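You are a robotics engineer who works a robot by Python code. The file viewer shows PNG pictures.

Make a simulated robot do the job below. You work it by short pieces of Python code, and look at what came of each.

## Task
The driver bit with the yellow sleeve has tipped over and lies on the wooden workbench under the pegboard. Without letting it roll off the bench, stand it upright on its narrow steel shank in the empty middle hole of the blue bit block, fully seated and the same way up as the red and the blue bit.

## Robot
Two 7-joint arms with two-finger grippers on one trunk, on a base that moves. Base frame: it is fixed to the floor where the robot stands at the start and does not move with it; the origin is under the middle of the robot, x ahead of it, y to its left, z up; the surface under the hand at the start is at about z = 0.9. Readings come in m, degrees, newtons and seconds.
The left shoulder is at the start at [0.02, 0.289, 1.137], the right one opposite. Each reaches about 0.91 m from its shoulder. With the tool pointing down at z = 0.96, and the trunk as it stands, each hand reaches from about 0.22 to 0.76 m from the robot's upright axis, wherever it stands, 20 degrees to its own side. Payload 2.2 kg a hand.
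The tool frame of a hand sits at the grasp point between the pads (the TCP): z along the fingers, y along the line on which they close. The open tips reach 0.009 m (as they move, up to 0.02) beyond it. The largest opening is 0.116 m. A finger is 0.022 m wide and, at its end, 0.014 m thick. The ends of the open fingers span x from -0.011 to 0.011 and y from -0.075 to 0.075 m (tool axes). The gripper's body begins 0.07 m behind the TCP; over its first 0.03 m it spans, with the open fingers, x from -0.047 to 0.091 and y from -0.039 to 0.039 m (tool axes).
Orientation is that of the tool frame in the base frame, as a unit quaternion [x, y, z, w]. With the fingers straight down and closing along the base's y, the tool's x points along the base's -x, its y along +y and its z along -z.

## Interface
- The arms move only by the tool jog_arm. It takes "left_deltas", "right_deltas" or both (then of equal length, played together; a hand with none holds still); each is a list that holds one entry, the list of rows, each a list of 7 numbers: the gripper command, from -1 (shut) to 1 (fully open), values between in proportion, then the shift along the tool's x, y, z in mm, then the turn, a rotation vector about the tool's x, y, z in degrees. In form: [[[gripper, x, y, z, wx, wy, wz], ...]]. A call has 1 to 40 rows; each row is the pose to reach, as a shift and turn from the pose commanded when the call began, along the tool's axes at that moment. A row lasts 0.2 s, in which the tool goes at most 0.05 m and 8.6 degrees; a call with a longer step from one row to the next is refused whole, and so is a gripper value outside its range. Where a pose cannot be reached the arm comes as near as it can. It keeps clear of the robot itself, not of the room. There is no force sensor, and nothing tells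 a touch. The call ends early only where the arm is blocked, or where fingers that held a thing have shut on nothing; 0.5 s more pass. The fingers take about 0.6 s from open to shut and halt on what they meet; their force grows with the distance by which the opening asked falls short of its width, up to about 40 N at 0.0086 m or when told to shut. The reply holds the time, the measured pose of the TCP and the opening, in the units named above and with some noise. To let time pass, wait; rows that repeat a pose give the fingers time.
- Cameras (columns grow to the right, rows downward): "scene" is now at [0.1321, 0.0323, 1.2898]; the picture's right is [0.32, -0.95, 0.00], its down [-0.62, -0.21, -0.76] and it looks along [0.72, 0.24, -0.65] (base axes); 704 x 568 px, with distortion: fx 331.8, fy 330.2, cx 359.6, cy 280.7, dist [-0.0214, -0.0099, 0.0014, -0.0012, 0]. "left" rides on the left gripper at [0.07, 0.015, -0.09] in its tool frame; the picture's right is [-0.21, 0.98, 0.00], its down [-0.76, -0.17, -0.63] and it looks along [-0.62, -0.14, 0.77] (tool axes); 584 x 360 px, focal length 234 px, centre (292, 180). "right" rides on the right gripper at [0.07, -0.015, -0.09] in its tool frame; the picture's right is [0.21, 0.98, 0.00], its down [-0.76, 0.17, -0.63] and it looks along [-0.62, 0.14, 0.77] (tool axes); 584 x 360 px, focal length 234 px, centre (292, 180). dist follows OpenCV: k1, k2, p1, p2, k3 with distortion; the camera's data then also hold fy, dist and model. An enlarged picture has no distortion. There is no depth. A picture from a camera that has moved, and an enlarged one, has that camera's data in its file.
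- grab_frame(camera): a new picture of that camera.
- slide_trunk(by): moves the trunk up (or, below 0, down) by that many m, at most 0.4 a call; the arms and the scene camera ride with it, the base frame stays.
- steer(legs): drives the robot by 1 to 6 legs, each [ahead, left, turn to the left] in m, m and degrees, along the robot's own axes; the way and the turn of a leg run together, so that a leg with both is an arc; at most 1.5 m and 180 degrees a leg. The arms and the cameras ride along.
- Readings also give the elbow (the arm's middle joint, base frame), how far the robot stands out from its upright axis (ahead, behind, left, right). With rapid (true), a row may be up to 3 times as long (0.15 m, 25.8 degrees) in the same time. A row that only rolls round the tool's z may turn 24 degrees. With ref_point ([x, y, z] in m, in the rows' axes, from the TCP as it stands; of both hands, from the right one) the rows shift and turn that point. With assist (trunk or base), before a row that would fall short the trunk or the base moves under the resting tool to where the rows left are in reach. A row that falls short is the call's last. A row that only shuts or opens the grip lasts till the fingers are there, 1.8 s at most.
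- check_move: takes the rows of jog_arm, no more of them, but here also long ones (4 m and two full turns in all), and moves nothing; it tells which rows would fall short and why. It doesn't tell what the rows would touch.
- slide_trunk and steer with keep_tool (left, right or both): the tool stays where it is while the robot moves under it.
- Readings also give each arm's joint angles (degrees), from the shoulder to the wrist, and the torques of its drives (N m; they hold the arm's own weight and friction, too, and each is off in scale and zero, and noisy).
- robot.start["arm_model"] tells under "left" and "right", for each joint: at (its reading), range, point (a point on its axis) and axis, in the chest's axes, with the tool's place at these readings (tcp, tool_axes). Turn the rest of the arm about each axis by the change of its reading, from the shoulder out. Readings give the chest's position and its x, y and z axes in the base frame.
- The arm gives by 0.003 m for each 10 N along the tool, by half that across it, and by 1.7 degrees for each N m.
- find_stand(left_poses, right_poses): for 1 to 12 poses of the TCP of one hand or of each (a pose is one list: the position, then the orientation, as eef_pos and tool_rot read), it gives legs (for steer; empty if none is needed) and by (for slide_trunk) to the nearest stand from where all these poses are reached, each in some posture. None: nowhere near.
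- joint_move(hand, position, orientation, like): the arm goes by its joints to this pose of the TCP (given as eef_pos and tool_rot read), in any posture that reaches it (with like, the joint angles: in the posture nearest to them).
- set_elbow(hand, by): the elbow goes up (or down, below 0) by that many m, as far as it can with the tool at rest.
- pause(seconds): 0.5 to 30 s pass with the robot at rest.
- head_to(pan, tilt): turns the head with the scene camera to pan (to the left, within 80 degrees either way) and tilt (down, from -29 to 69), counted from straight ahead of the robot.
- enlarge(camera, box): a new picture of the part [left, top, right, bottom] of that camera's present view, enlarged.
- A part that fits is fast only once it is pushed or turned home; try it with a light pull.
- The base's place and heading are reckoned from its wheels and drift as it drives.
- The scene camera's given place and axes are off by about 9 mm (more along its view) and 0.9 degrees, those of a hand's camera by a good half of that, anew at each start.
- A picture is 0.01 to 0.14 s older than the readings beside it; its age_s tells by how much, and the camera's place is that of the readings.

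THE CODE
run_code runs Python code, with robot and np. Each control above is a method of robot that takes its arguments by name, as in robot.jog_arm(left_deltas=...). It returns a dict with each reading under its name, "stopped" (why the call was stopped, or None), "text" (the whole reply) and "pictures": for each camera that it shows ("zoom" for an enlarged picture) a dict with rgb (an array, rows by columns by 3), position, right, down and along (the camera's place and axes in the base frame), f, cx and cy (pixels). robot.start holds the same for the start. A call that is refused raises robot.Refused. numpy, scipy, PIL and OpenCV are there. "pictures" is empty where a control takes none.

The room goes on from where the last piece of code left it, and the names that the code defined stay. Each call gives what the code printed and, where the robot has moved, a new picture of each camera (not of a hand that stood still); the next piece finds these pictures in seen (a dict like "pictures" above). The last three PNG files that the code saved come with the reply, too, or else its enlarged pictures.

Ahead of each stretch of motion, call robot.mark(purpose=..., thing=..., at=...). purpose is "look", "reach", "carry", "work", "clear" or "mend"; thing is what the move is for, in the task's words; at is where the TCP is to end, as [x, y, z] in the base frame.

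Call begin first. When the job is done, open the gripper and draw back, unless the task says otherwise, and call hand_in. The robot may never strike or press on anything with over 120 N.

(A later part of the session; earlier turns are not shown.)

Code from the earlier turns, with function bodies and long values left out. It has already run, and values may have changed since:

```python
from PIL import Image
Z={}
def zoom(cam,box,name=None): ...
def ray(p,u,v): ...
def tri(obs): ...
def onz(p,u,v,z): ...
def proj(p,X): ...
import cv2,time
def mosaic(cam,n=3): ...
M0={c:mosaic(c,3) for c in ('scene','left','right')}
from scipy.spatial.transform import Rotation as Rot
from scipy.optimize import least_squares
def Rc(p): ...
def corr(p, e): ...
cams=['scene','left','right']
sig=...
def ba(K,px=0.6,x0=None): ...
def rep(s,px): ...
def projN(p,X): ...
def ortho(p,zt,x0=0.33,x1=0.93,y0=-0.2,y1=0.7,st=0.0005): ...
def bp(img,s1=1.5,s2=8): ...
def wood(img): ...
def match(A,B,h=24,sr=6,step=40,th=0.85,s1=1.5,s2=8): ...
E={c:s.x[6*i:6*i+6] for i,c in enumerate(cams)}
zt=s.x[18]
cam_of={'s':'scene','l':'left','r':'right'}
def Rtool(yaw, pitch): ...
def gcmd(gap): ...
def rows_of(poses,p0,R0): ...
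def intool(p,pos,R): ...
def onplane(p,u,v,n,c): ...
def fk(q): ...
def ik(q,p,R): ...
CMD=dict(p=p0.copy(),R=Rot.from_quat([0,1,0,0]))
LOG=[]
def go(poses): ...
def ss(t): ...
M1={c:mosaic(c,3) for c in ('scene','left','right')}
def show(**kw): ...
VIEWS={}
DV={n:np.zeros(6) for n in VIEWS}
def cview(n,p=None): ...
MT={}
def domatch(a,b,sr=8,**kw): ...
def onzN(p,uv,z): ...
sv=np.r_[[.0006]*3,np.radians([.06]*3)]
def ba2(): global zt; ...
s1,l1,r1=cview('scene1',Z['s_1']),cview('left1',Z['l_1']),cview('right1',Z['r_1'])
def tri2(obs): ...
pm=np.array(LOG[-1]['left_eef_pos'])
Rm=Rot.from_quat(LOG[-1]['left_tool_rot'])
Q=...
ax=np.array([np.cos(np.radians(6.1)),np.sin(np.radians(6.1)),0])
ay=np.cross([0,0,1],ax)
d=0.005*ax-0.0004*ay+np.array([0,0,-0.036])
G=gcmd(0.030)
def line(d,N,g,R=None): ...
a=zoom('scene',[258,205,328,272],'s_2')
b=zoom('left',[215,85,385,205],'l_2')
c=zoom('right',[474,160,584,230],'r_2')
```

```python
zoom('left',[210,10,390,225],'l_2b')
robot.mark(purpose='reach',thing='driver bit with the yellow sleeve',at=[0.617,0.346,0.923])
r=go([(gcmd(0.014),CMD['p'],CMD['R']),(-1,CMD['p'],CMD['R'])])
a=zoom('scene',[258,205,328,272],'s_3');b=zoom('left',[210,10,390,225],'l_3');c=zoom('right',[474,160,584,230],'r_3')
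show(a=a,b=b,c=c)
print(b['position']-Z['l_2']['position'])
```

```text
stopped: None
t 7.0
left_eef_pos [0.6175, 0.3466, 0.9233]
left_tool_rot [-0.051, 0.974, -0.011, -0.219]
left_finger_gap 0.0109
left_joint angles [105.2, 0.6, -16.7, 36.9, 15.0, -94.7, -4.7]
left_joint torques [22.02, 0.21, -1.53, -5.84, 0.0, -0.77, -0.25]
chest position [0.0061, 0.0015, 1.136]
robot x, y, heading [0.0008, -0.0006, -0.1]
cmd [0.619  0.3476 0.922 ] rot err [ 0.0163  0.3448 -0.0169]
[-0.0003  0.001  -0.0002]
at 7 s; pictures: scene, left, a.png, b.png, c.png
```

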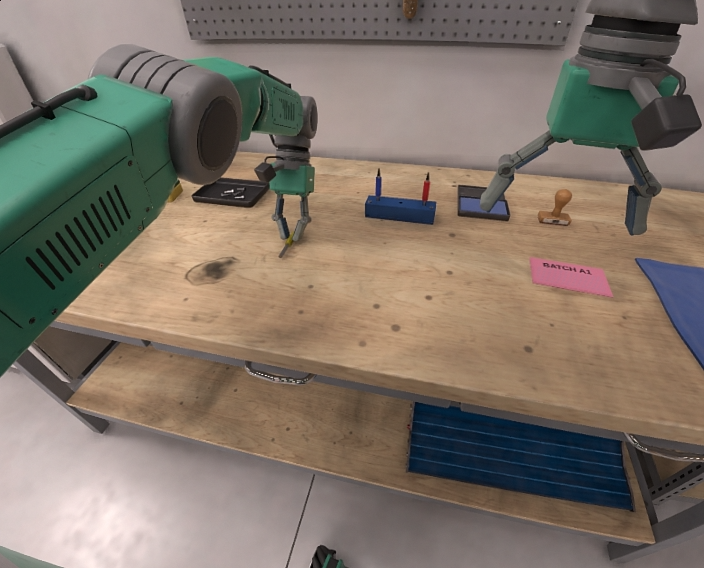

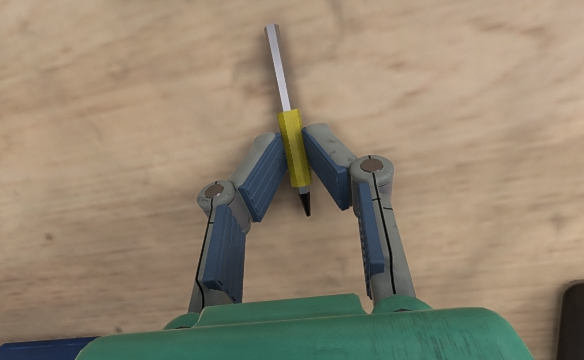

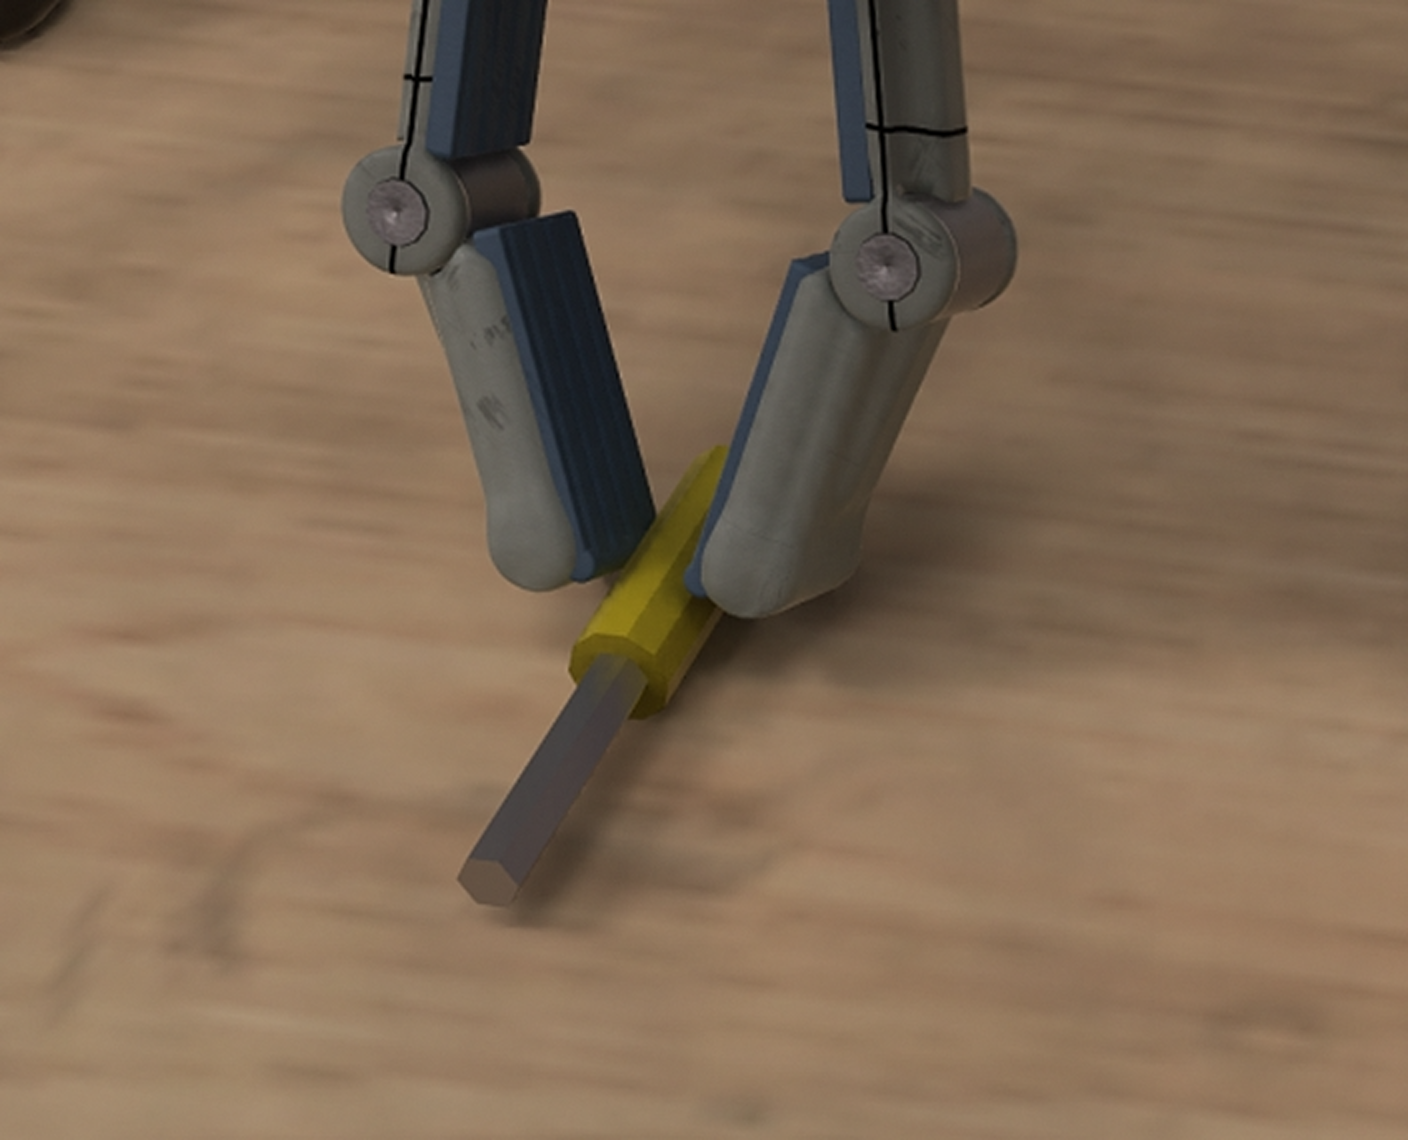

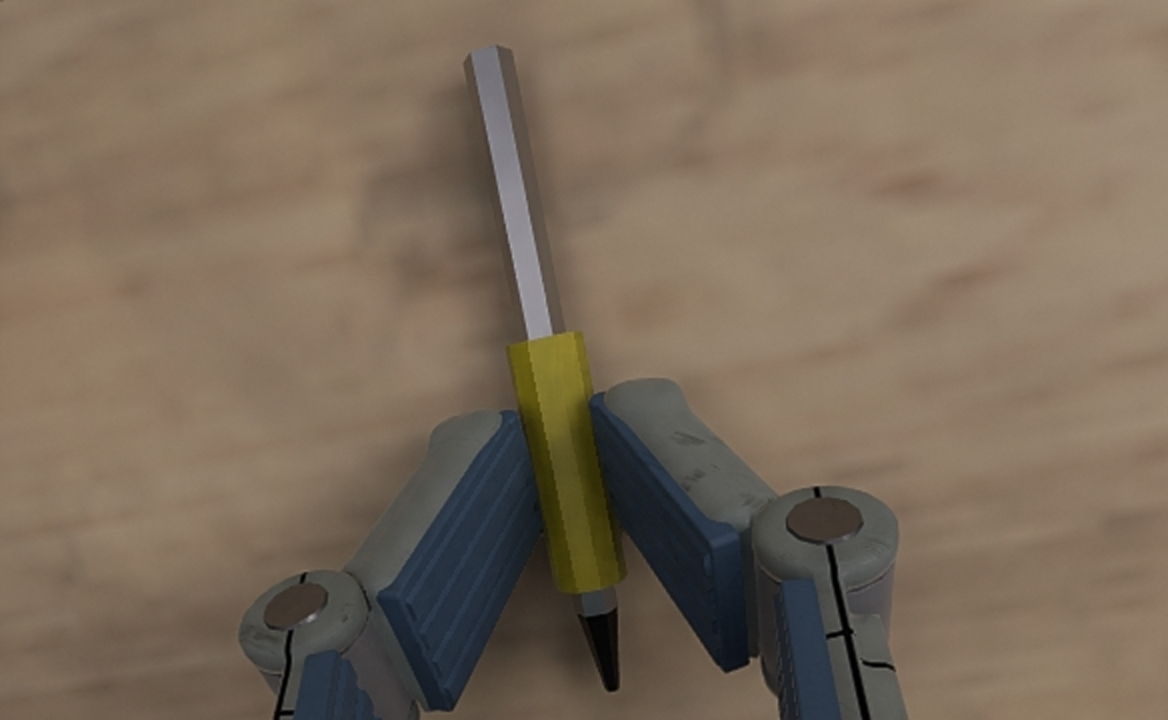

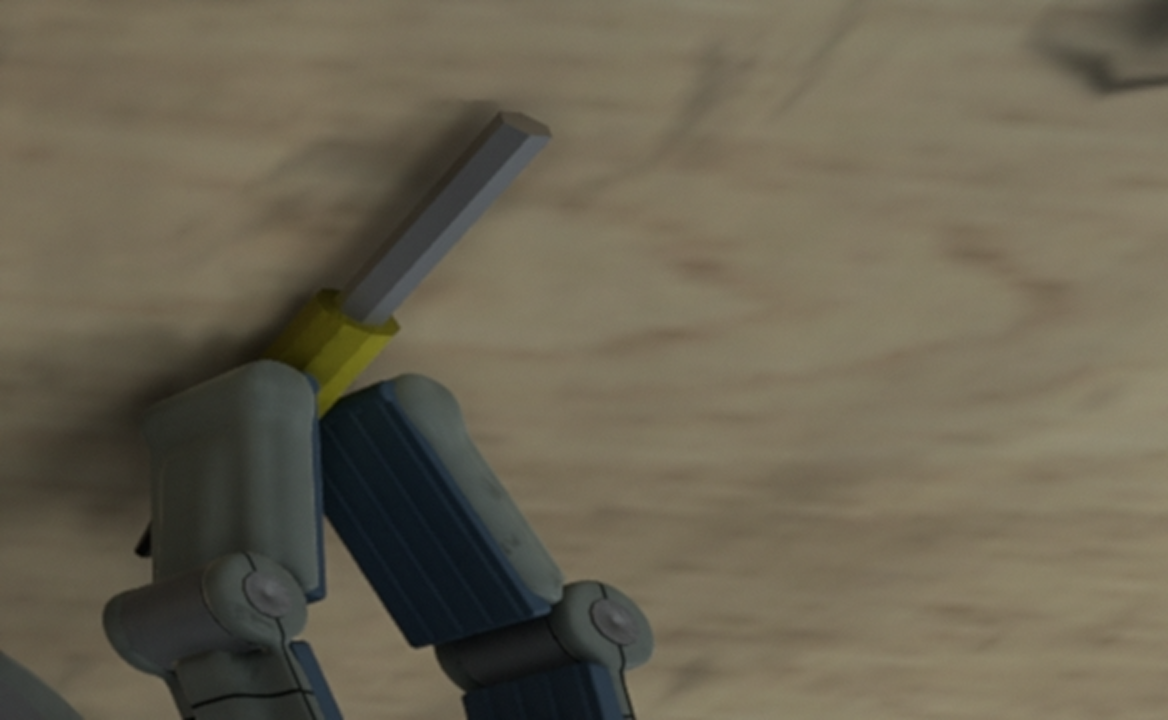

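```python
ZC={k:cview(cam_of[k[0]]+'0',Z[k]) for k in ('s_blk','r_blk','l_blk')}
hole=tri([(ZC['s_blk'],344,336),(ZC['r_blk'],283.5,168),(ZC['l_blk'],270.5,173)]);print(hole);hole=hole[0]
bluetip=tri([(ZC['s_blk'],208.5,119.5),(ZC['l_blk'],328,299)])[0];redtip=tri([(ZC['s_blk'],517.5,145),(ZC['r_blk'],199.5,330)])[0];print(bluetip,redtip)
pm=np.array(LOG[-1]['left_eef_pos']);Rm=Rot.from_quat(LOG[-1]['left_tool_rot'])
off=pm-CMD['p']
Bt=Rm.inv().apply(Q['butt'][0]+[0,0,.0003]-pm);Tt=Rm.inv().apply(Q['tip'][0]+[0,0,.0003]-pm);print(Bt,Tt,off)
Rend=Rtool(-12,65)
pend=hole+[0,0,0.014]-Rend.apply(Bt)-off
ps=CMD['p'].copy();pl=ps+[0.002,-0.004,0.03]
def carry(t):
    c1=pl+[0.003,-0.02,0.05];c2=pend+[-0.09,0.012,0.012]
    return (1-t)**3*pl+3*t*(1-t)**2*c1+3*t*t*(1-t)*c2+t**3*pend,Rtool(6-18*t,-23+88*t)
lift=line(pl-ps,4,-1,Rtool(6,-23))
N=20;rest=[(-1,)+carry(ss(i/N)) for i in range(1,N+1)]
for g,p,R in rest[::2]: print(p+off,'butt',p+off+R.apply(Bt))
print(robot.check_move(left_deltas=rows_of(lift+rest,CMD['p'],CMD['R']))['text'])
robot.mark(purpose='carry',thing='driver bit with the yellow sleeve',at=[float(v) for v in pend+off])
r=go(lift)
b=zoom('left',[210,10,390,225],'l_4');a=zoom('scene',[250,190,330,265],'s_4');show(a=a,b=b)
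```

```text
(array([0.768 , 0.1622, 0.9355]), [0.2, 0.2, 0.1])
[0.763  0.2118 1.0082] [0.7738 0.1126 1.0079]
[ 0.0554 -0.0002  0.0446] [-0.0346  0.0001  0.0018] [-0.0015 -0.001   0.0013]
[0.6196 0.3421 0.9544] butt [0.5517 0.335  0.9342]
[0.6204 0.3376 0.9622] butt [0.5544 0.3317 0.9365]
[0.6236 0.3251 0.975 ] butt [0.5618 0.3214 0.9399]
[0.6309 0.3018 0.9898] butt [0.5769 0.3007 0.9435]
[0.644  0.2692 1.0035] butt [0.6014 0.2702 0.9465]
[0.6632 0.2334 1.0138] butt [0.6347 0.2354 0.9487]
[0.6872 0.2019 1.0197] butt [0.6737 0.2033 0.9499]
[0.7129 0.1803 1.0214] butt [0.713  0.18   0.9503]
[0.7356 0.1695 1.0203] butt [0.7458 0.1673 0.95  ]
[0.7495 0.1662 1.0188] butt [0.7653 0.1626 0.9496]
every row is in reach
stopped: None
t 8.5
left_eef_pos [0.6198, 0.3436, 0.9536]
left_tool_rot [-0.053, 0.978, -0.012, -0.199]
left_finger_gap 0.0109
left_joint angles [110.0, -0.2, -16.6, 41.2, 14.8, -93.0, -4.8]
left_joint torques [20.68, -0.89, -1.08, -6.69, 0.08, -0.92, -0.21]
chest position [0.0063, 0.0015, 1.136]
robot x, y, heading [0.0008, -0.0006, -0.1]
cmd [0.621  0.3436 0.952 ] rot err [-0.1367 -0.0045  0.2317]
at 8 s; pictures: scene, left, a.png, b.png
```

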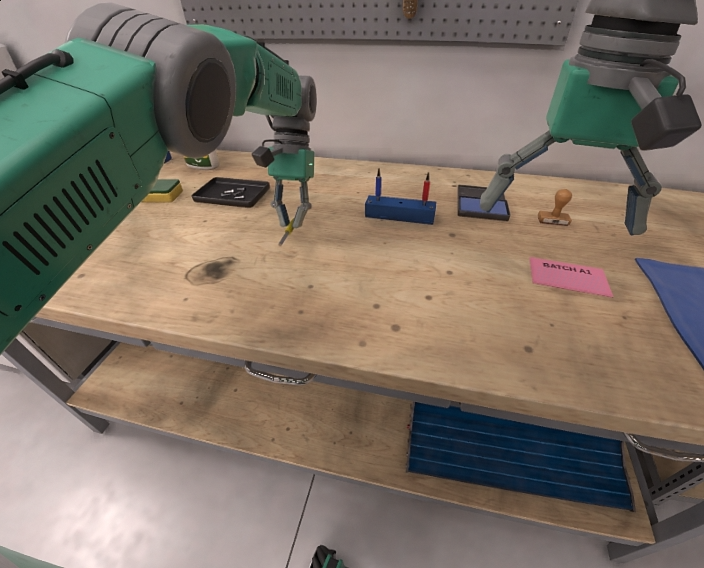

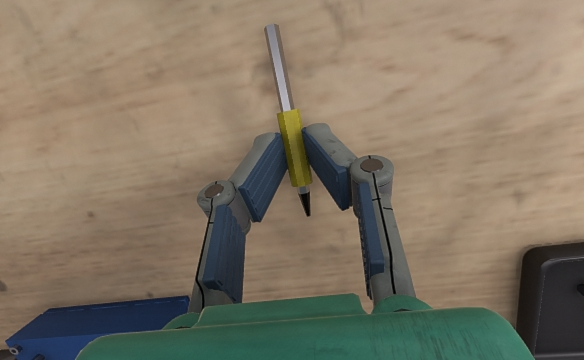

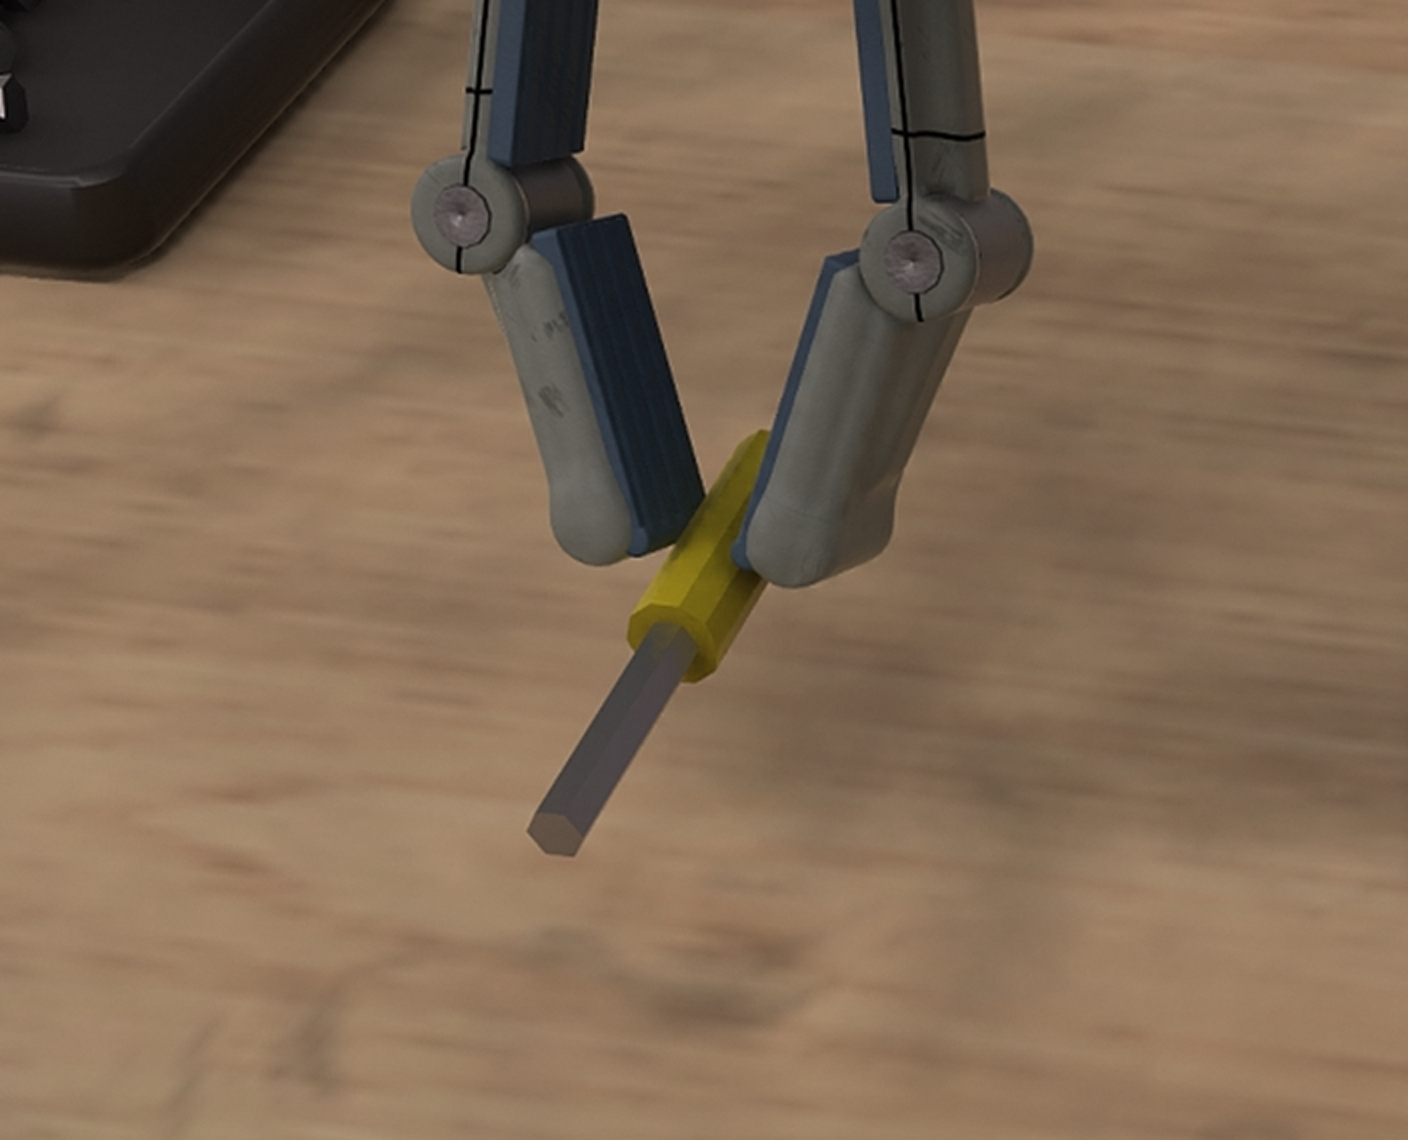

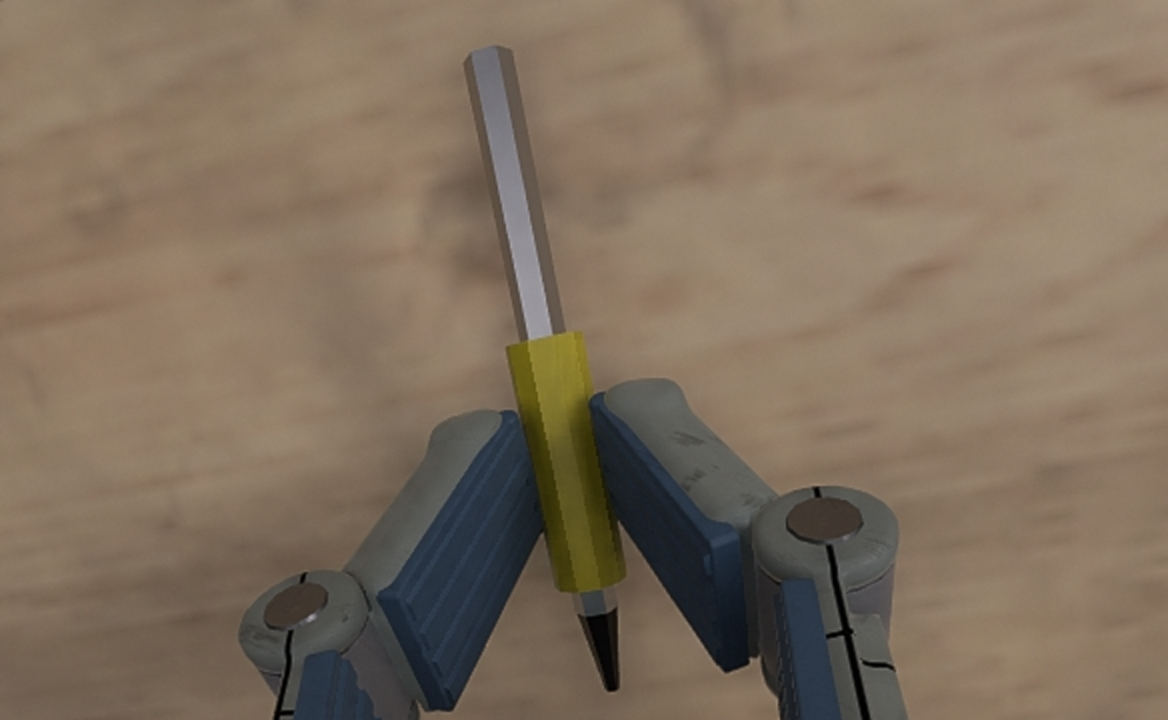

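```python
robot.mark(purpose='carry',thing='driver bit with the yellow sleeve',at=[float(v) for v in pend+off])
r=go(rest)
b=zoom('left',[210,0,390,225],'l_5');a=zoom('scene',[360,140,445,228],'s_5');c=zoom('right',[325,225,415,305],'r_5');show(a=a,b=b,c=c)
```

```text
stopped: None
t 13.4
left_eef_pos [0.7509, 0.1644, 1.02]
left_tool_rot [0.088, 0.841, -0.056, 0.53]
left_finger_gap 0.0109
left_joint angles [126.4, 6.1, 20.7, 87.5, 12.2, 24.0, -31.2]
left_joint torques [18.78, 0.89, 4.2, -6.2, -0.13, 1.29, -0.23]
chest position [0.0059, 0.0012, 1.1362]
robot x, y, heading [0.0008, -0.0006, -0.1]
cmd [0.753  0.1669 1.0173] rot err [0.0644 0.5548 0.0197]
at 13 s; pictures: scene, left, a.png, b.png, c.png
```

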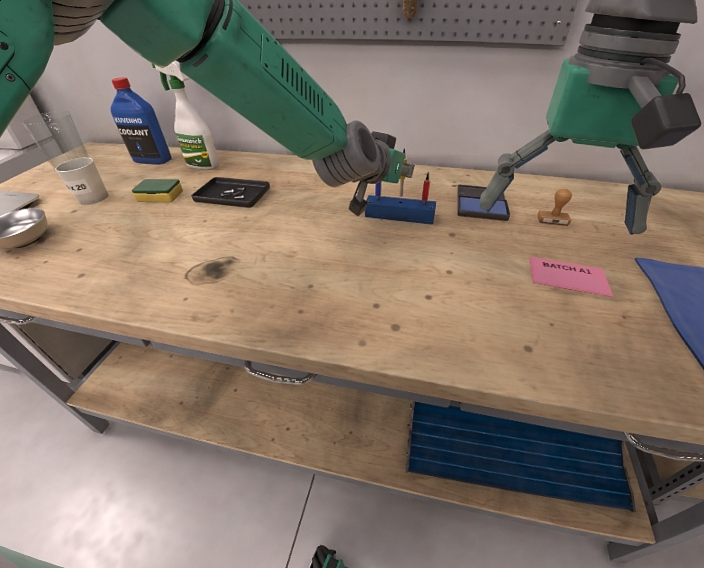

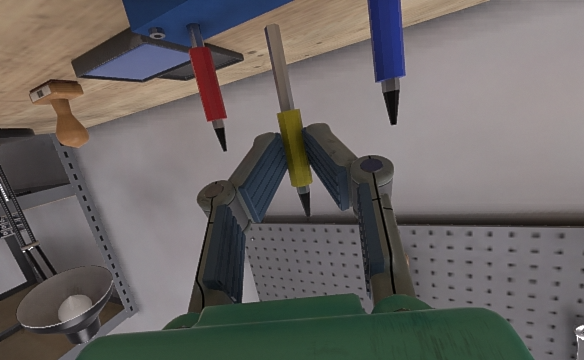

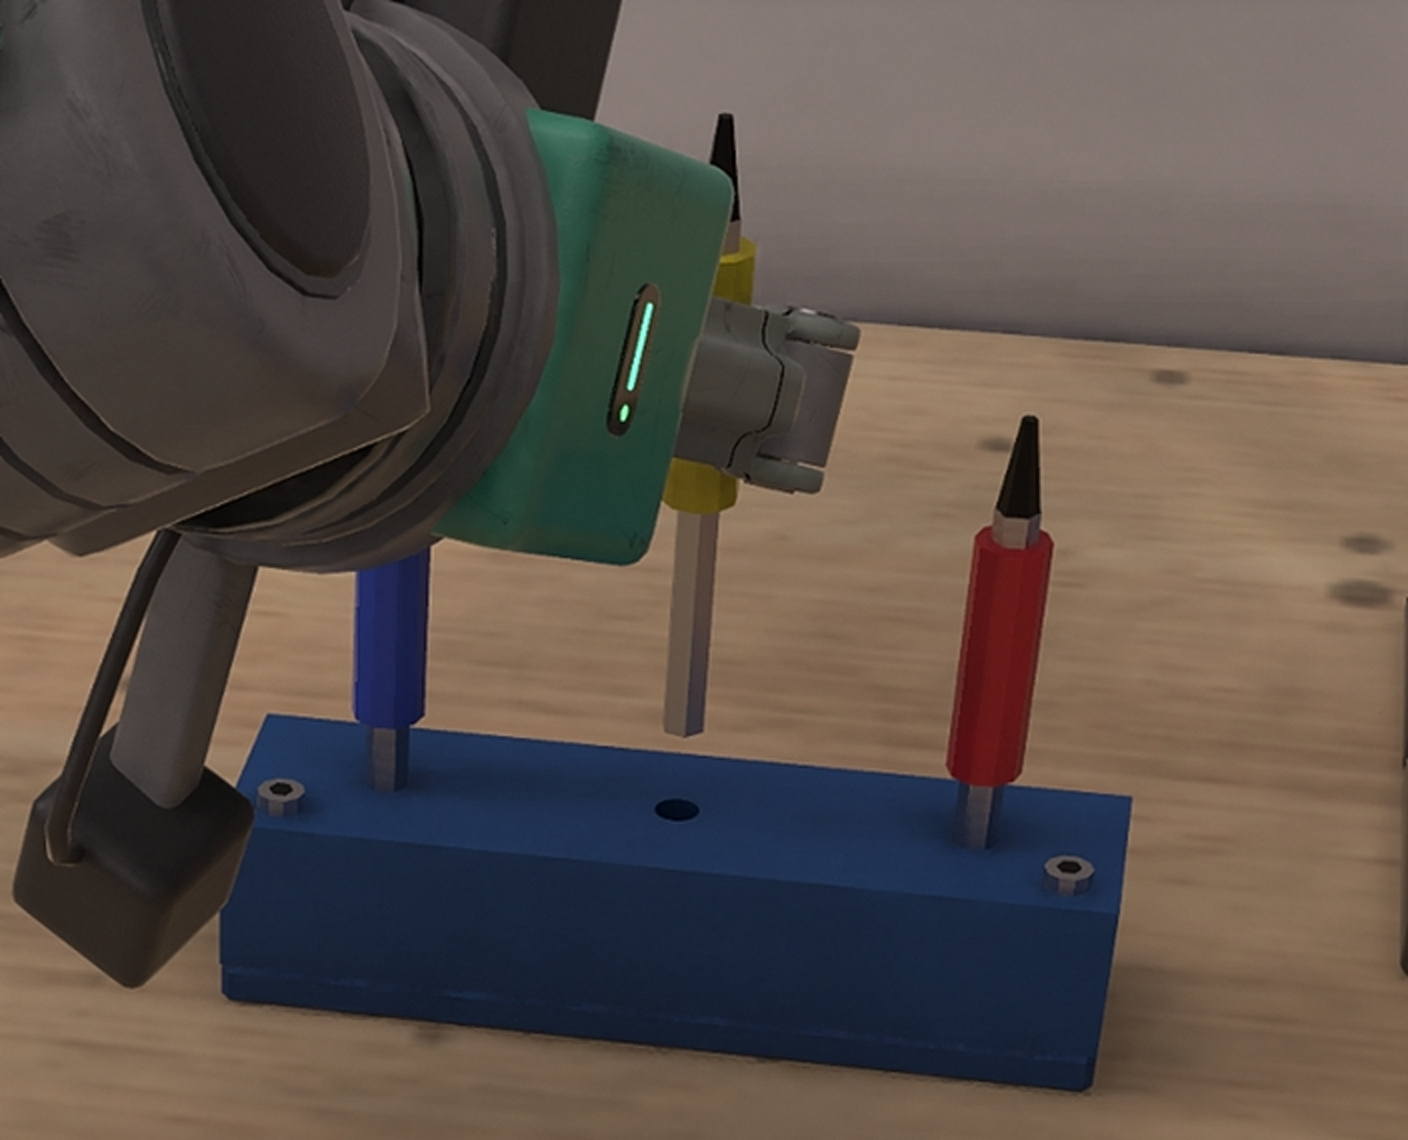

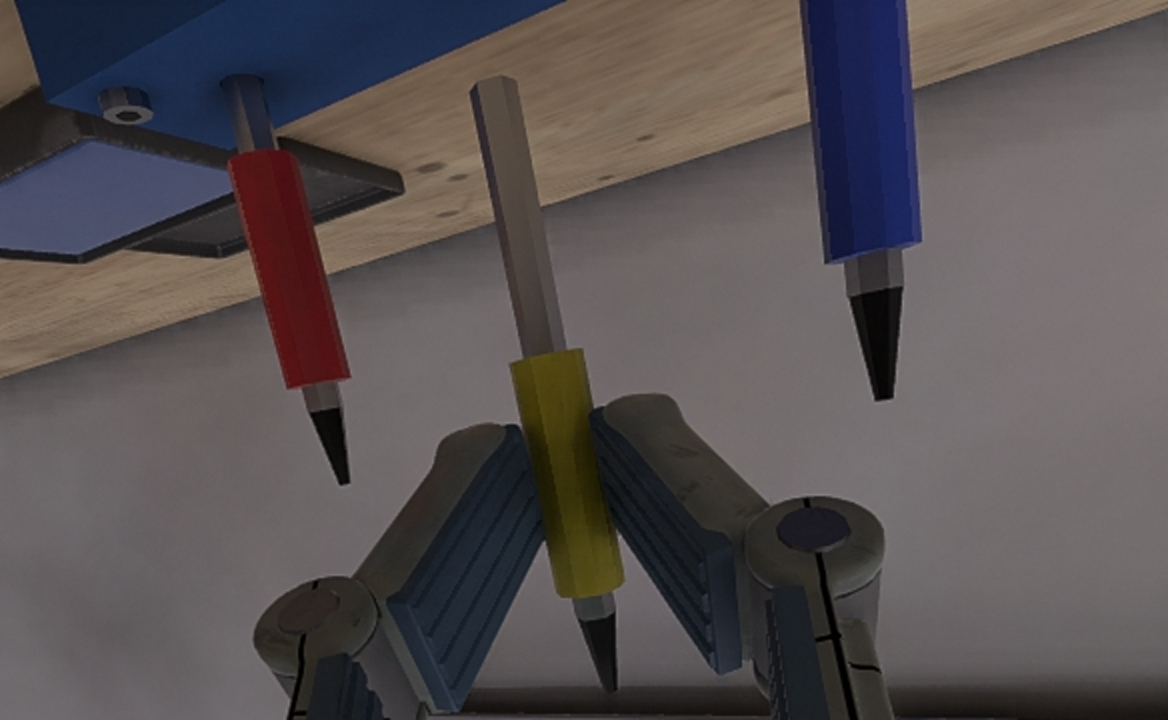

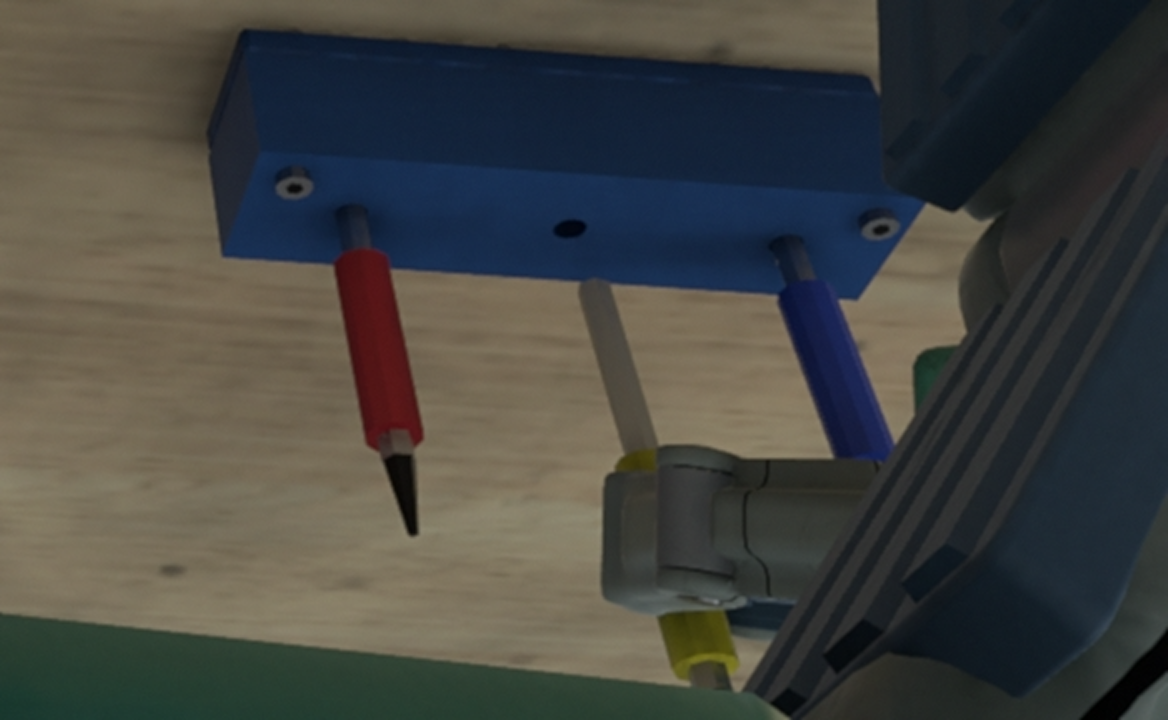

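```python
def zavg(cam,box,name,n=4):
    ps=[robot.enlarge(camera=cam,box=box)['pictures']['zoom'] for _ in range(n)]
    p=dict(ps[-1]);p['fl']=np.mean([q['rgb'].astype(np.float32) for q in ps],0);p['rgb']=p['fl'].round().astype(np.uint8);Z[name]=p
    print(name,p['f'],p['position'],'noise',np.std(ps[0]['rgb'].astype(float)-ps[-1]['rgb']))
    return p
M5={c:mosaic(c,3) for c in ('scene','right')}
for c in M5: VIEWS[c+'5']=(c,M5[c]);DV[c+'5']=np.zeros(6)
for a,b in (('scene0','scene5'),('right0','right5'),('scene5','right5')): domatch(a,b)
ba2()
a=zavg('scene',[383,178,421,208],'s_5z');c=zavg('right',[352,243,392,273],'r_5z');b=zavg('left',[130,0,420,165],'l_5z')
zavg('scene',[360,140,445,228],'s_5');zavg('right',[325,225,415,305],'r_5');zavg('left',[210,0,390,225],'l_5')
show(a=a,b=b,c=c)
```

```text
scene0 scene5 907 894 [-0.1526 -0.0085]
right0 right5 448 439 [0.0742 0.0578]
scene5 right5 457 438 [0.2199 0.0449]
scene [-3.6029  2.7178  1.4986] [-1.2282 -0.5868  0.3538]
left [-3.0487 -0.1652  2.8147] [-0.554   0.0719 -0.4488]
right [2.1501 2.0893 2.4171] [ 0.075  -0.3042 -0.0146]
   scene0 [-0.0466 -0.0367  0.0021] [-0.0062 -0.0025  0.0013]
   scene1 [ 0.0034  0.097  -0.0217] [-0.0008 -0.0012  0.0024]
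   left0 [-0.5979  0.2362  0.2222] [-0.0167 -0.0761 -0.0244]
   left1 [ 0.4759 -0.2428 -0.1588] [-0.0028  0.0786  0.0086]
   right0 [-0.0236  0.0896  0.0191] [ 0.0101 -0.004  -0.0021]
   right1 [ 0.0304  0.0145 -0.0116] [ 0.0005 -0.0022  0.0002]
   scene5 [-0.0086 -0.0212  0.028 ] [-0.0077 -0.0032  0.0006]
   right5 [ 0.0792 -0.0205  0.0468] [-0.0079 -0.0045  0.0014]
zt 0.9003204815095321 0.0015864950794685685 rms mm 0.09688336271088269
s_5z 4658.4 [0.1337 0.0313 1.289 ] noise 1.135980936260296
r_5z 2805.6 [ 0.4008 -0.0748  1.2121] noise 2.9170646057798466
l_5z 470.8 [0.6443 0.2044 0.9945] noise 2.9368768552226143
s_5 2108.9 [0.1337 0.0313 1.289 ] noise 1.1355391682968936
r_5 1052.1 [ 0.4008 -0.0748  1.2121] noise 3.1937323035079945
l_5 374.1 [0.6443 0.2044 0.9945] noise 1.6309259809643029
at 13 s; pictures: a.png, b.png, c.png
```

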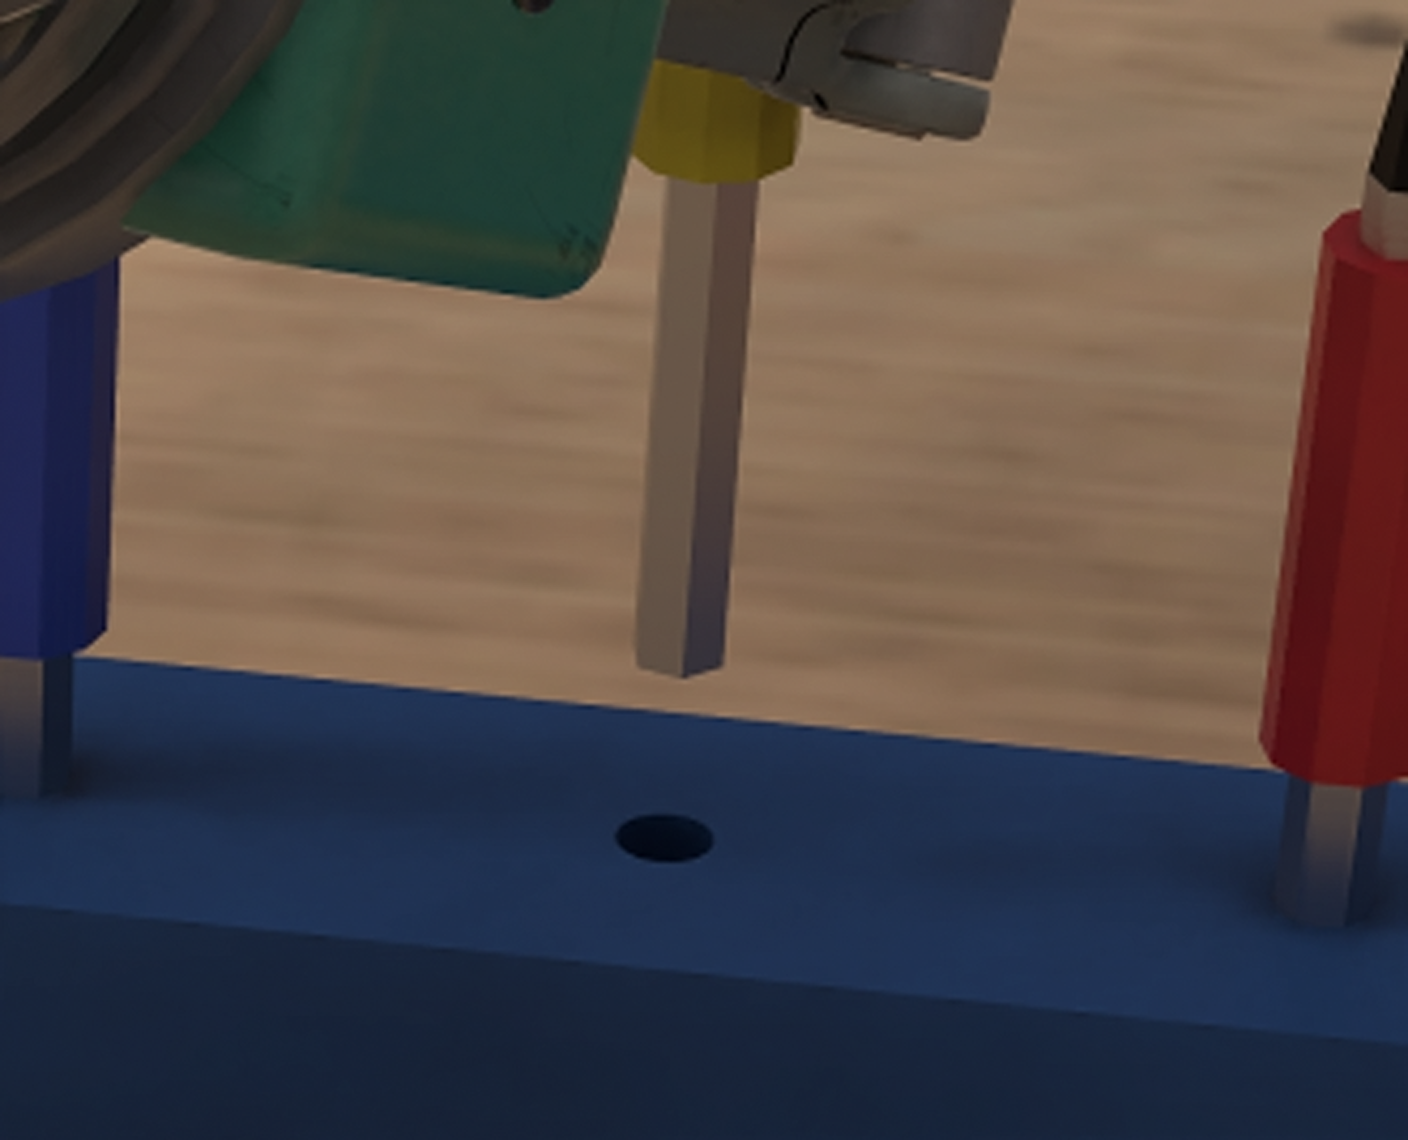

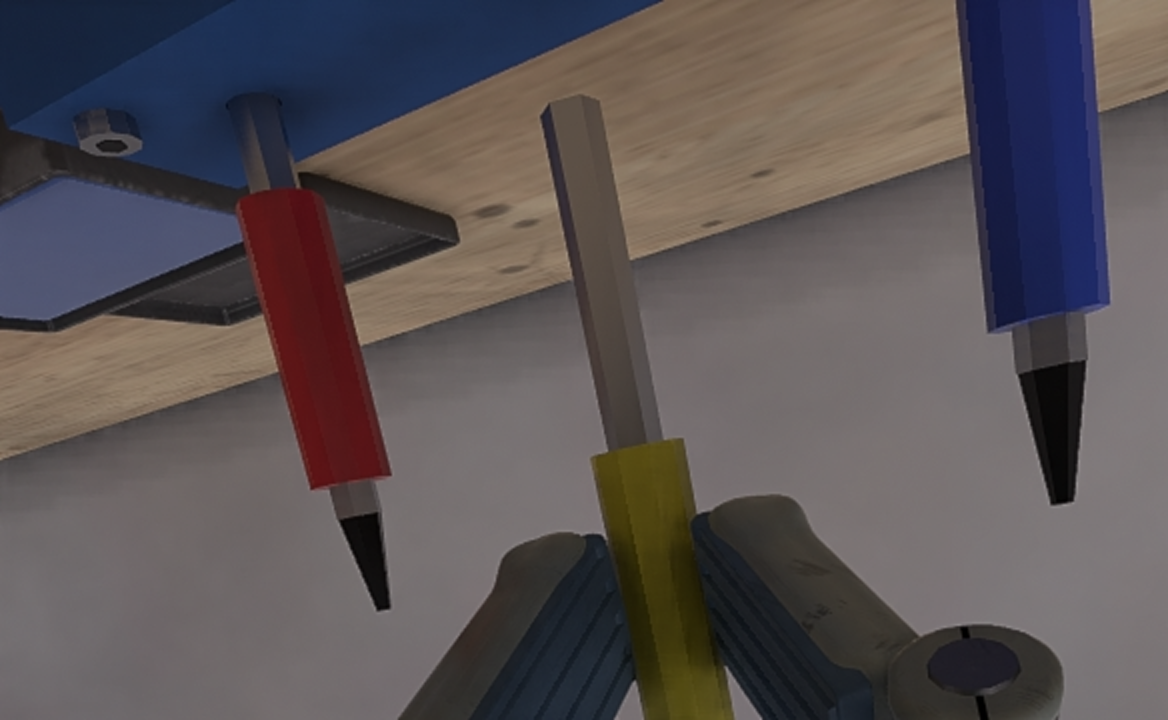

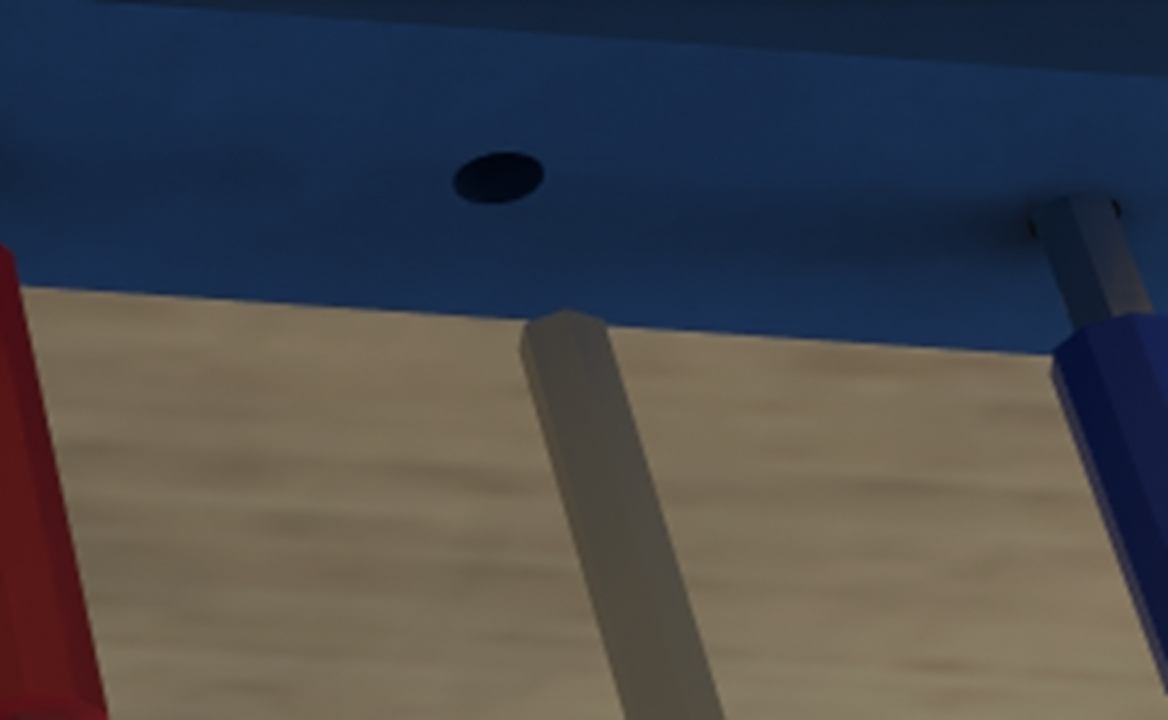

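```python
from scipy.ndimage import map_coordinates,gaussian_filter1d
def edge(p,A,B,w=3.0,n=40):
    # A,B in 2x display coords; returns fitted end points (continuous px)
    A=np.array(A)/2.;B=np.array(B)/2.;t=(B-A)/np.linalg.norm(B-A);nn=np.array([-t[1],t[0]])
    img=p.get('fl',p['rgb'].astype(np.float32));s=np.arange(-w-2,w+2.01,0.1);o=[];ts=np.linspace(0,1,n)
    for k in ts:
        pr=0
        for dt in(-1,0,1):
            xy=A+(B-A)*k+t*dt+np.outer(s,nn)-0.5
            pr=pr+np.stack([map_coordinates(img[...,c],[xy[:,1],xy[:,0]],order=1,mode='nearest') for c in range(3)],1)
        g=np.linalg.norm(gaussian_filter1d(pr,8,axis=0,order=1),axis=1);g[np.abs(s)>w]=0
        o.append(s[g.argmax()])
    o=np.array(o);ok=np.ones(n,bool)
    for _ in range(3):
        c=np.polyfit(ts[ok],o[ok],1);e=o-np.polyval(c,ts);ok=np.abs(e)<max(0.3,2*np.median(np.abs(e)))
    return A+nn*c[1],B+nn*(c[0]+c[1]),e[ok].std(),ok.mean()
def plane(p,e):
    n=np.cross(ray(p,*e[0])[1],ray(p,*e[1])[1]);return n/np.linalg.norm(n)
def midplane(p,E1,E2):
    e1,e2=edge(p,*E1),edge(p,*E2);n1,n2=plane(p,e1),plane(p,e2);n=n1+n2
    print('  edges',np.round(e1[0]*2,1),np.round(e1[1]*2,1),np.round(e2[0]*2,1),np.round(e2[1]*2,1),np.round(e1[2:],2),np.round(e2[2:],2),'width mm',abs((n1-n2)@(hole+[0,0,.02]-p['position']))*1000)
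    return n/np.linalg.norm(n)
def holefit(p,uv,z,skip=None):
    c=onz(p,uv[0]/2,uv[1]/2,z);img=p['fl'][...,2];pts=[]
    for a in np.radians(np.arange(0,360,6)):
        rr=np.arange(0.0024,0.005,0.00002);X=c+np.outer(rr,[np.cos(a),np.sin(a),0]);xy=projN(p,X)-0.5
        g=gaussian_filter1d(map_coordinates(img,[xy[:,1],xy[:,0]],order=1),9,order=1);pts.append(X[g.argmax()])
    pts=np.array(pts);s=least_squares(lambda x:(np.linalg.norm(pts[:,:2]-x[:2],axis=1)-x[2])*1e4,[c[0],c[1],.0037],loss='soft_l1')
    return np.r_[s.x[:2],z],s.x[2]*2000
sz,rz=cview('scene5',Z['s_5z']),cview('right5',Z['r_5z']);lz=corr(Z['l_5z'],E['left'])
hs,ds=holefit(sz,(664.5,838),hole[2]);hr,dr=holefit(rz,(498,178),hole[2]);print(hs,ds,hr,dr)
ns=midplane(sz,((667,200),(636.5,645)),((757.5,200),(724,645)))
nr=midplane(rz,((524,360),(622,705)),((611,345),(719,705)))
nl=midplane(lz,((545,135),(605,435)),((603,115),(659,425)))
nl2=midplane(lz,((593,465),(606,530)),((685,448),(696,505)))
print(ns,nr,nl,nl2)
for nm,u in (('s,r',np.cross(ns,nr)),('s,l',np.cross(ns,nl)),('r,l',np.cross(nr,nl))): print(nm,np.degrees(u[:2]/u[2]))
pm=np.array(LOG[-1]['left_eef_pos']);Rm=Rot.from_quat(LOG[-1]['left_tool_rot']);u=Rm.apply(Tt-Bt);print('kin',np.degrees(u[:2]/u[2]),pm+Rm.apply(Bt)-hole)
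for h in (0,0.015,0.05):
    A=np.array([ns[:2],nr[:2]]);b=np.array([ns@(sz['position']-hs)-ns[2]*h,nr@(rz['position']-hr)-nr[2]*h]);print(h,'lateral',b*1000,'xy',np.linalg.solve(A,b)*1000)
s5,r5,l5=cview('scene5',Z['s_5']),cview('right5',Z['r_5']),corr(Z['l_5'],E['left'])
print('redtip',tri2([(s5,1030.5,419),(r5,413,532)]),tri2([(s5,1030.5,419),(r5,413,532),(lz,384,609)]))
print('screw',tri2([(s5,1069,868),(r5,294.5,187)]),tri2([(s5,1069,868),(r5,294.5,187),(lz,111.5,145.5)]))
print('ytip',tri2([(s5,726,116),(l5,612,690)]))
print(proj(lz,bluetip)*2,proj(lz,redtip)*2)
```

```text
[0.7672 0.1622 0.9355] 7.448540727432749 [0.7671 0.162  0.9355] 7.396294254065898
  edges [663.9 199.8] [634.1 644.8] [757.6 200. ] [724.6 645. ] [0.27 0.8 ] [0.26 1.  ] width mm 6.760236123049052
  edges [521.4 360.7] [621.1 705.3] [611.5 344.9] [720.8 704.4] [0.12 1.  ] [0.1 1. ] width mm 7.202336529110266
  edges [544.2 135.2] [604.8 435. ] [602.3 115.1] [660.8 424.7] [0.07 1.  ] [0.08 0.95] width mm 7.347527017469304
  edges [591.9 465.2] [605.1 530.2] [685.1 448. ] [695.4 505.1] [0.07 1.  ] [0.07 1.  ] width mm 12.389546943265122
[-0.2008  0.9796 -0.0072] [ 0.5463 -0.8375  0.0056] [-0.3075 -0.9515  0.0094] [-0.3072 -0.9516  0.0054]
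s,r [0.0944 0.4425]
s,l [0.2655 0.4776]
r,l [0.187  0.5029]
kin [0.1929 0.2198] [-0.0012 -0.0014  0.0153]
0 lateral [-0.055  -1.2532] xy [-3.4699 -0.7672]
0.015 lateral [ 0.0536 -1.3367] xy [-3.4452 -0.6514]
0.05 lateral [ 0.3068 -1.5316] xy [-3.3875 -0.381 ]
redtip (array([0.7725, 0.1125, 1.0078]), [0.2, 0.2]) (array([0.7754, 0.1132, 1.0056]), [1.1, 0.9, 1.6])
screw (array([0.7626, 0.0956, 0.9381]), [0.2, 0.2]) (array([0.7646, 0.0962, 0.9363]), [0.8, 0.3, 0.9])
ytip (array([0.7692, 0.1625, 1.0496]), [1.1, 1.1])
[1073.9089  537.3124] [385.2427 633.1567]
at 13 s; pictures: none, as the robot has not moved
```

```python
ZC={k:cview(cam_of[k[0]]+'0',Z[k]) for k in ('s_blk','r_blk','l_blk')}
hole3=tri([(ZC['s_blk'],344,336),(ZC['r_blk'],283.5,168),(ZC['l_blk'],270.5,173),(sz,*proj(sz,hs)),(rz,*proj(rz,hr))]);print(hole3)
hole2=tri([(sz,*proj(sz,hs)),(rz,*proj(rz,hr))]);print(hole2)
bluetip=tri([(ZC['s_blk'],208.5,119.5),(ZC['l_blk'],328,299)])[0]
redtip=tri2([(s5,1030.5,419),(r5,413,532)])[0];scr=tri2([(s5,1069,868),(r5,294.5,187)])[0]
cor=tri2([(s5,1117,913),(r5,260,150)]);print(bluetip,redtip,scr,cor)
kn=[onz(s5,1360/2,593/2,zt),onz(s5,1363/2,543/2,zt),onz(s5,995/2,443/2,zt),onz(s5,1168/2,376/2,zt)]
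print([proj(lz,k)*2 for k in kn])
obs=[(bluetip,(1063,502),1.5),(redtip,(384,609),2),(scr,(111.5,145.5),2),(kn[0],(492,211),1),(kn[1],(526,223),1),(kn[2],(764,174),1),(kn[3],(712,224),1)]
f=lambda e:np.concatenate([(proj(corr(lz,e),X)*2-uv)/w for X,uv,w in obs]+[e[:3]/.004,e[3:]/np.radians(.3)])
s=least_squares(f,np.zeros(6),x_scale=.001);print(s.x[:3]*1000,np.degrees(s.x[3:]),s.fun)
lz2=corr(lz,s.x);l52=corr(l5,s.x)
nl=midplane(lz2,((545,135),(605,435)),((603,115),(659,425)))
H=hole3[0]
for h in (0.018,0.05):
    A=np.array([ns[:2],nr[:2],nl[:2]]);b=np.array([ns@(sz['position']-hs)-ns[2]*h,nr@(rz['position']-hr)-nr[2]*h,nl@(lz2['position']-H)-nl[2]*h]);x=np.linalg.lstsq(A,b,rcond=None)[0];print(h,b*1000,x*1000,(A@x-b)*1000)
for nm,u in (('s,r',np.cross(ns,nr)),('s,l',np.cross(ns,nl)),('r,l',np.cross(nr,nl))): print(nm,np.degrees(u[:2]/u[2]))
bt=tri2([(sz,679,653),(rz,563,336),(lz2,570,110)]);print('butt',bt,(bt[0]-H)*1000)
bt=tri2([(sz,679,653),(rz,563,336)]);print('butt',bt,(bt[0]-hole2[0])*1000)
print('ytip',tri2([(s5,726,116),(l52,612,690)]))
```

```text
(array([0.7673, 0.1622, 0.9354]), [0.2, 0.2, 0.1, 0.1, 0.1])
(array([0.7675, 0.1622, 0.9353]), [0.1, 0.1])
[0.7623 0.2118 1.0079] [0.7725 0.1125 1.0078] [0.7626 0.0956 0.9381] (array([0.7563, 0.0862, 0.9347]), [0.3, 0.3])
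[array([493.555 , 220.9514]), array([528.568 , 232.7181]), array([766.8116, 182.887 ]), array([714.7821, 232.14  ])]
[-0.1342  4.1833 -2.4473] [-0.0536  0.1168  0.114 ] [ 0.009   0.2021 -0.2983  0.218   0.0844 -0.4764  0.1391  0.2276  0.856
  0.4261 -0.6395 -0.38   -0.1807 -0.2751 -0.0336  1.0458 -0.6118 -0.1788
  0.3894  0.3798]
  edges [544.2 135.2] [604.8 435. ] [602.3 115.1] [660.8 424.7] [0.07 1.  ] [0.08 0.95] width mm 7.535954691558399
0.018 [ 0.0753 -1.3534  1.5622] [-3.3403 -0.582 ] [0.0252 0.0159 0.0119]
0.05 [ 0.3068 -1.5316  1.3092] [-3.2857 -0.334 ] [0.0257 0.0162 0.0121]
s,r [0.0944 0.4425]
s,l [0.1001 0.4437]
r,l [0.0975 0.4445]
butt (array([0.7639, 0.1616, 0.9525]), [0.2, 0.1, 0.1]) [-3.3911 -0.59   17.1345]
butt (array([0.7636, 0.1615, 0.9527]), [0.1, 0.1]) [-3.8455 -0.7456 17.4364]
ytip (array([0.7644, 0.1625, 1.052 ]), [0.0, 0.0])
at 13 s; pictures: none, as the robot has not moved
```

```python
def nudge(d,rv,N,g=-1):
    dR=Rot.from_rotvec(rv,degrees=True);R=dR*CMD['R']
    return line(np.array(d)+CMD['R'].apply(Bt)-R.apply(Bt),N,g,R)
robot.mark(purpose='carry',thing='driver bit with the yellow sleeve',at=[0.754,0.1645,1.006])
r=go(nudge([0.00334,0.00058,-0.014],[0.44,-0.1,0],5))
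a=zavg('scene',[383,178,421,208],'s_6z');c=zavg('right',[352,243,392,273],'r_6z');b=zavg('left',[230,0,327,60],'l_6z');zavg('left',[130,0,420,165],'l_6',2)
show(a=a,b=b,c=c)
```

```text
stopped: None
t 14.7
left_eef_pos [0.7549, 0.1661, 1.0033]
left_tool_rot [0.09, 0.839, -0.055, 0.534]
left_finger_gap 0.0109
left_joint angles [124.1, 6.4, 21.2, 86.5, 10.7, 25.4, -31.0]
left_joint torques [19.34, 2.25, 5.21, -5.22, -0.3, 1.45, -0.21]
chest position [0.0059, 0.0012, 1.1362]
robot x, y, heading [0.0008, -0.0006, -0.1]
cmd [0.7562 0.167  1.0033] rot err [-0.2103  0.125  -0.1055]
s_6z 4658.4 [0.1338 0.0312 1.289 ] noise 1.13532534941902
r_6z 2805.6 [ 0.4008 -0.0748  1.2121] noise 1.8875753547694458
l_6z 1402.8 [0.6489 0.2047 0.9792] noise 2.2954998688349106
l_6 470.8 [0.6489 0.2047 0.9792] noise 4.028530425940526
at 15 s; pictures: scene, left, a.png, b.png, c.png
```

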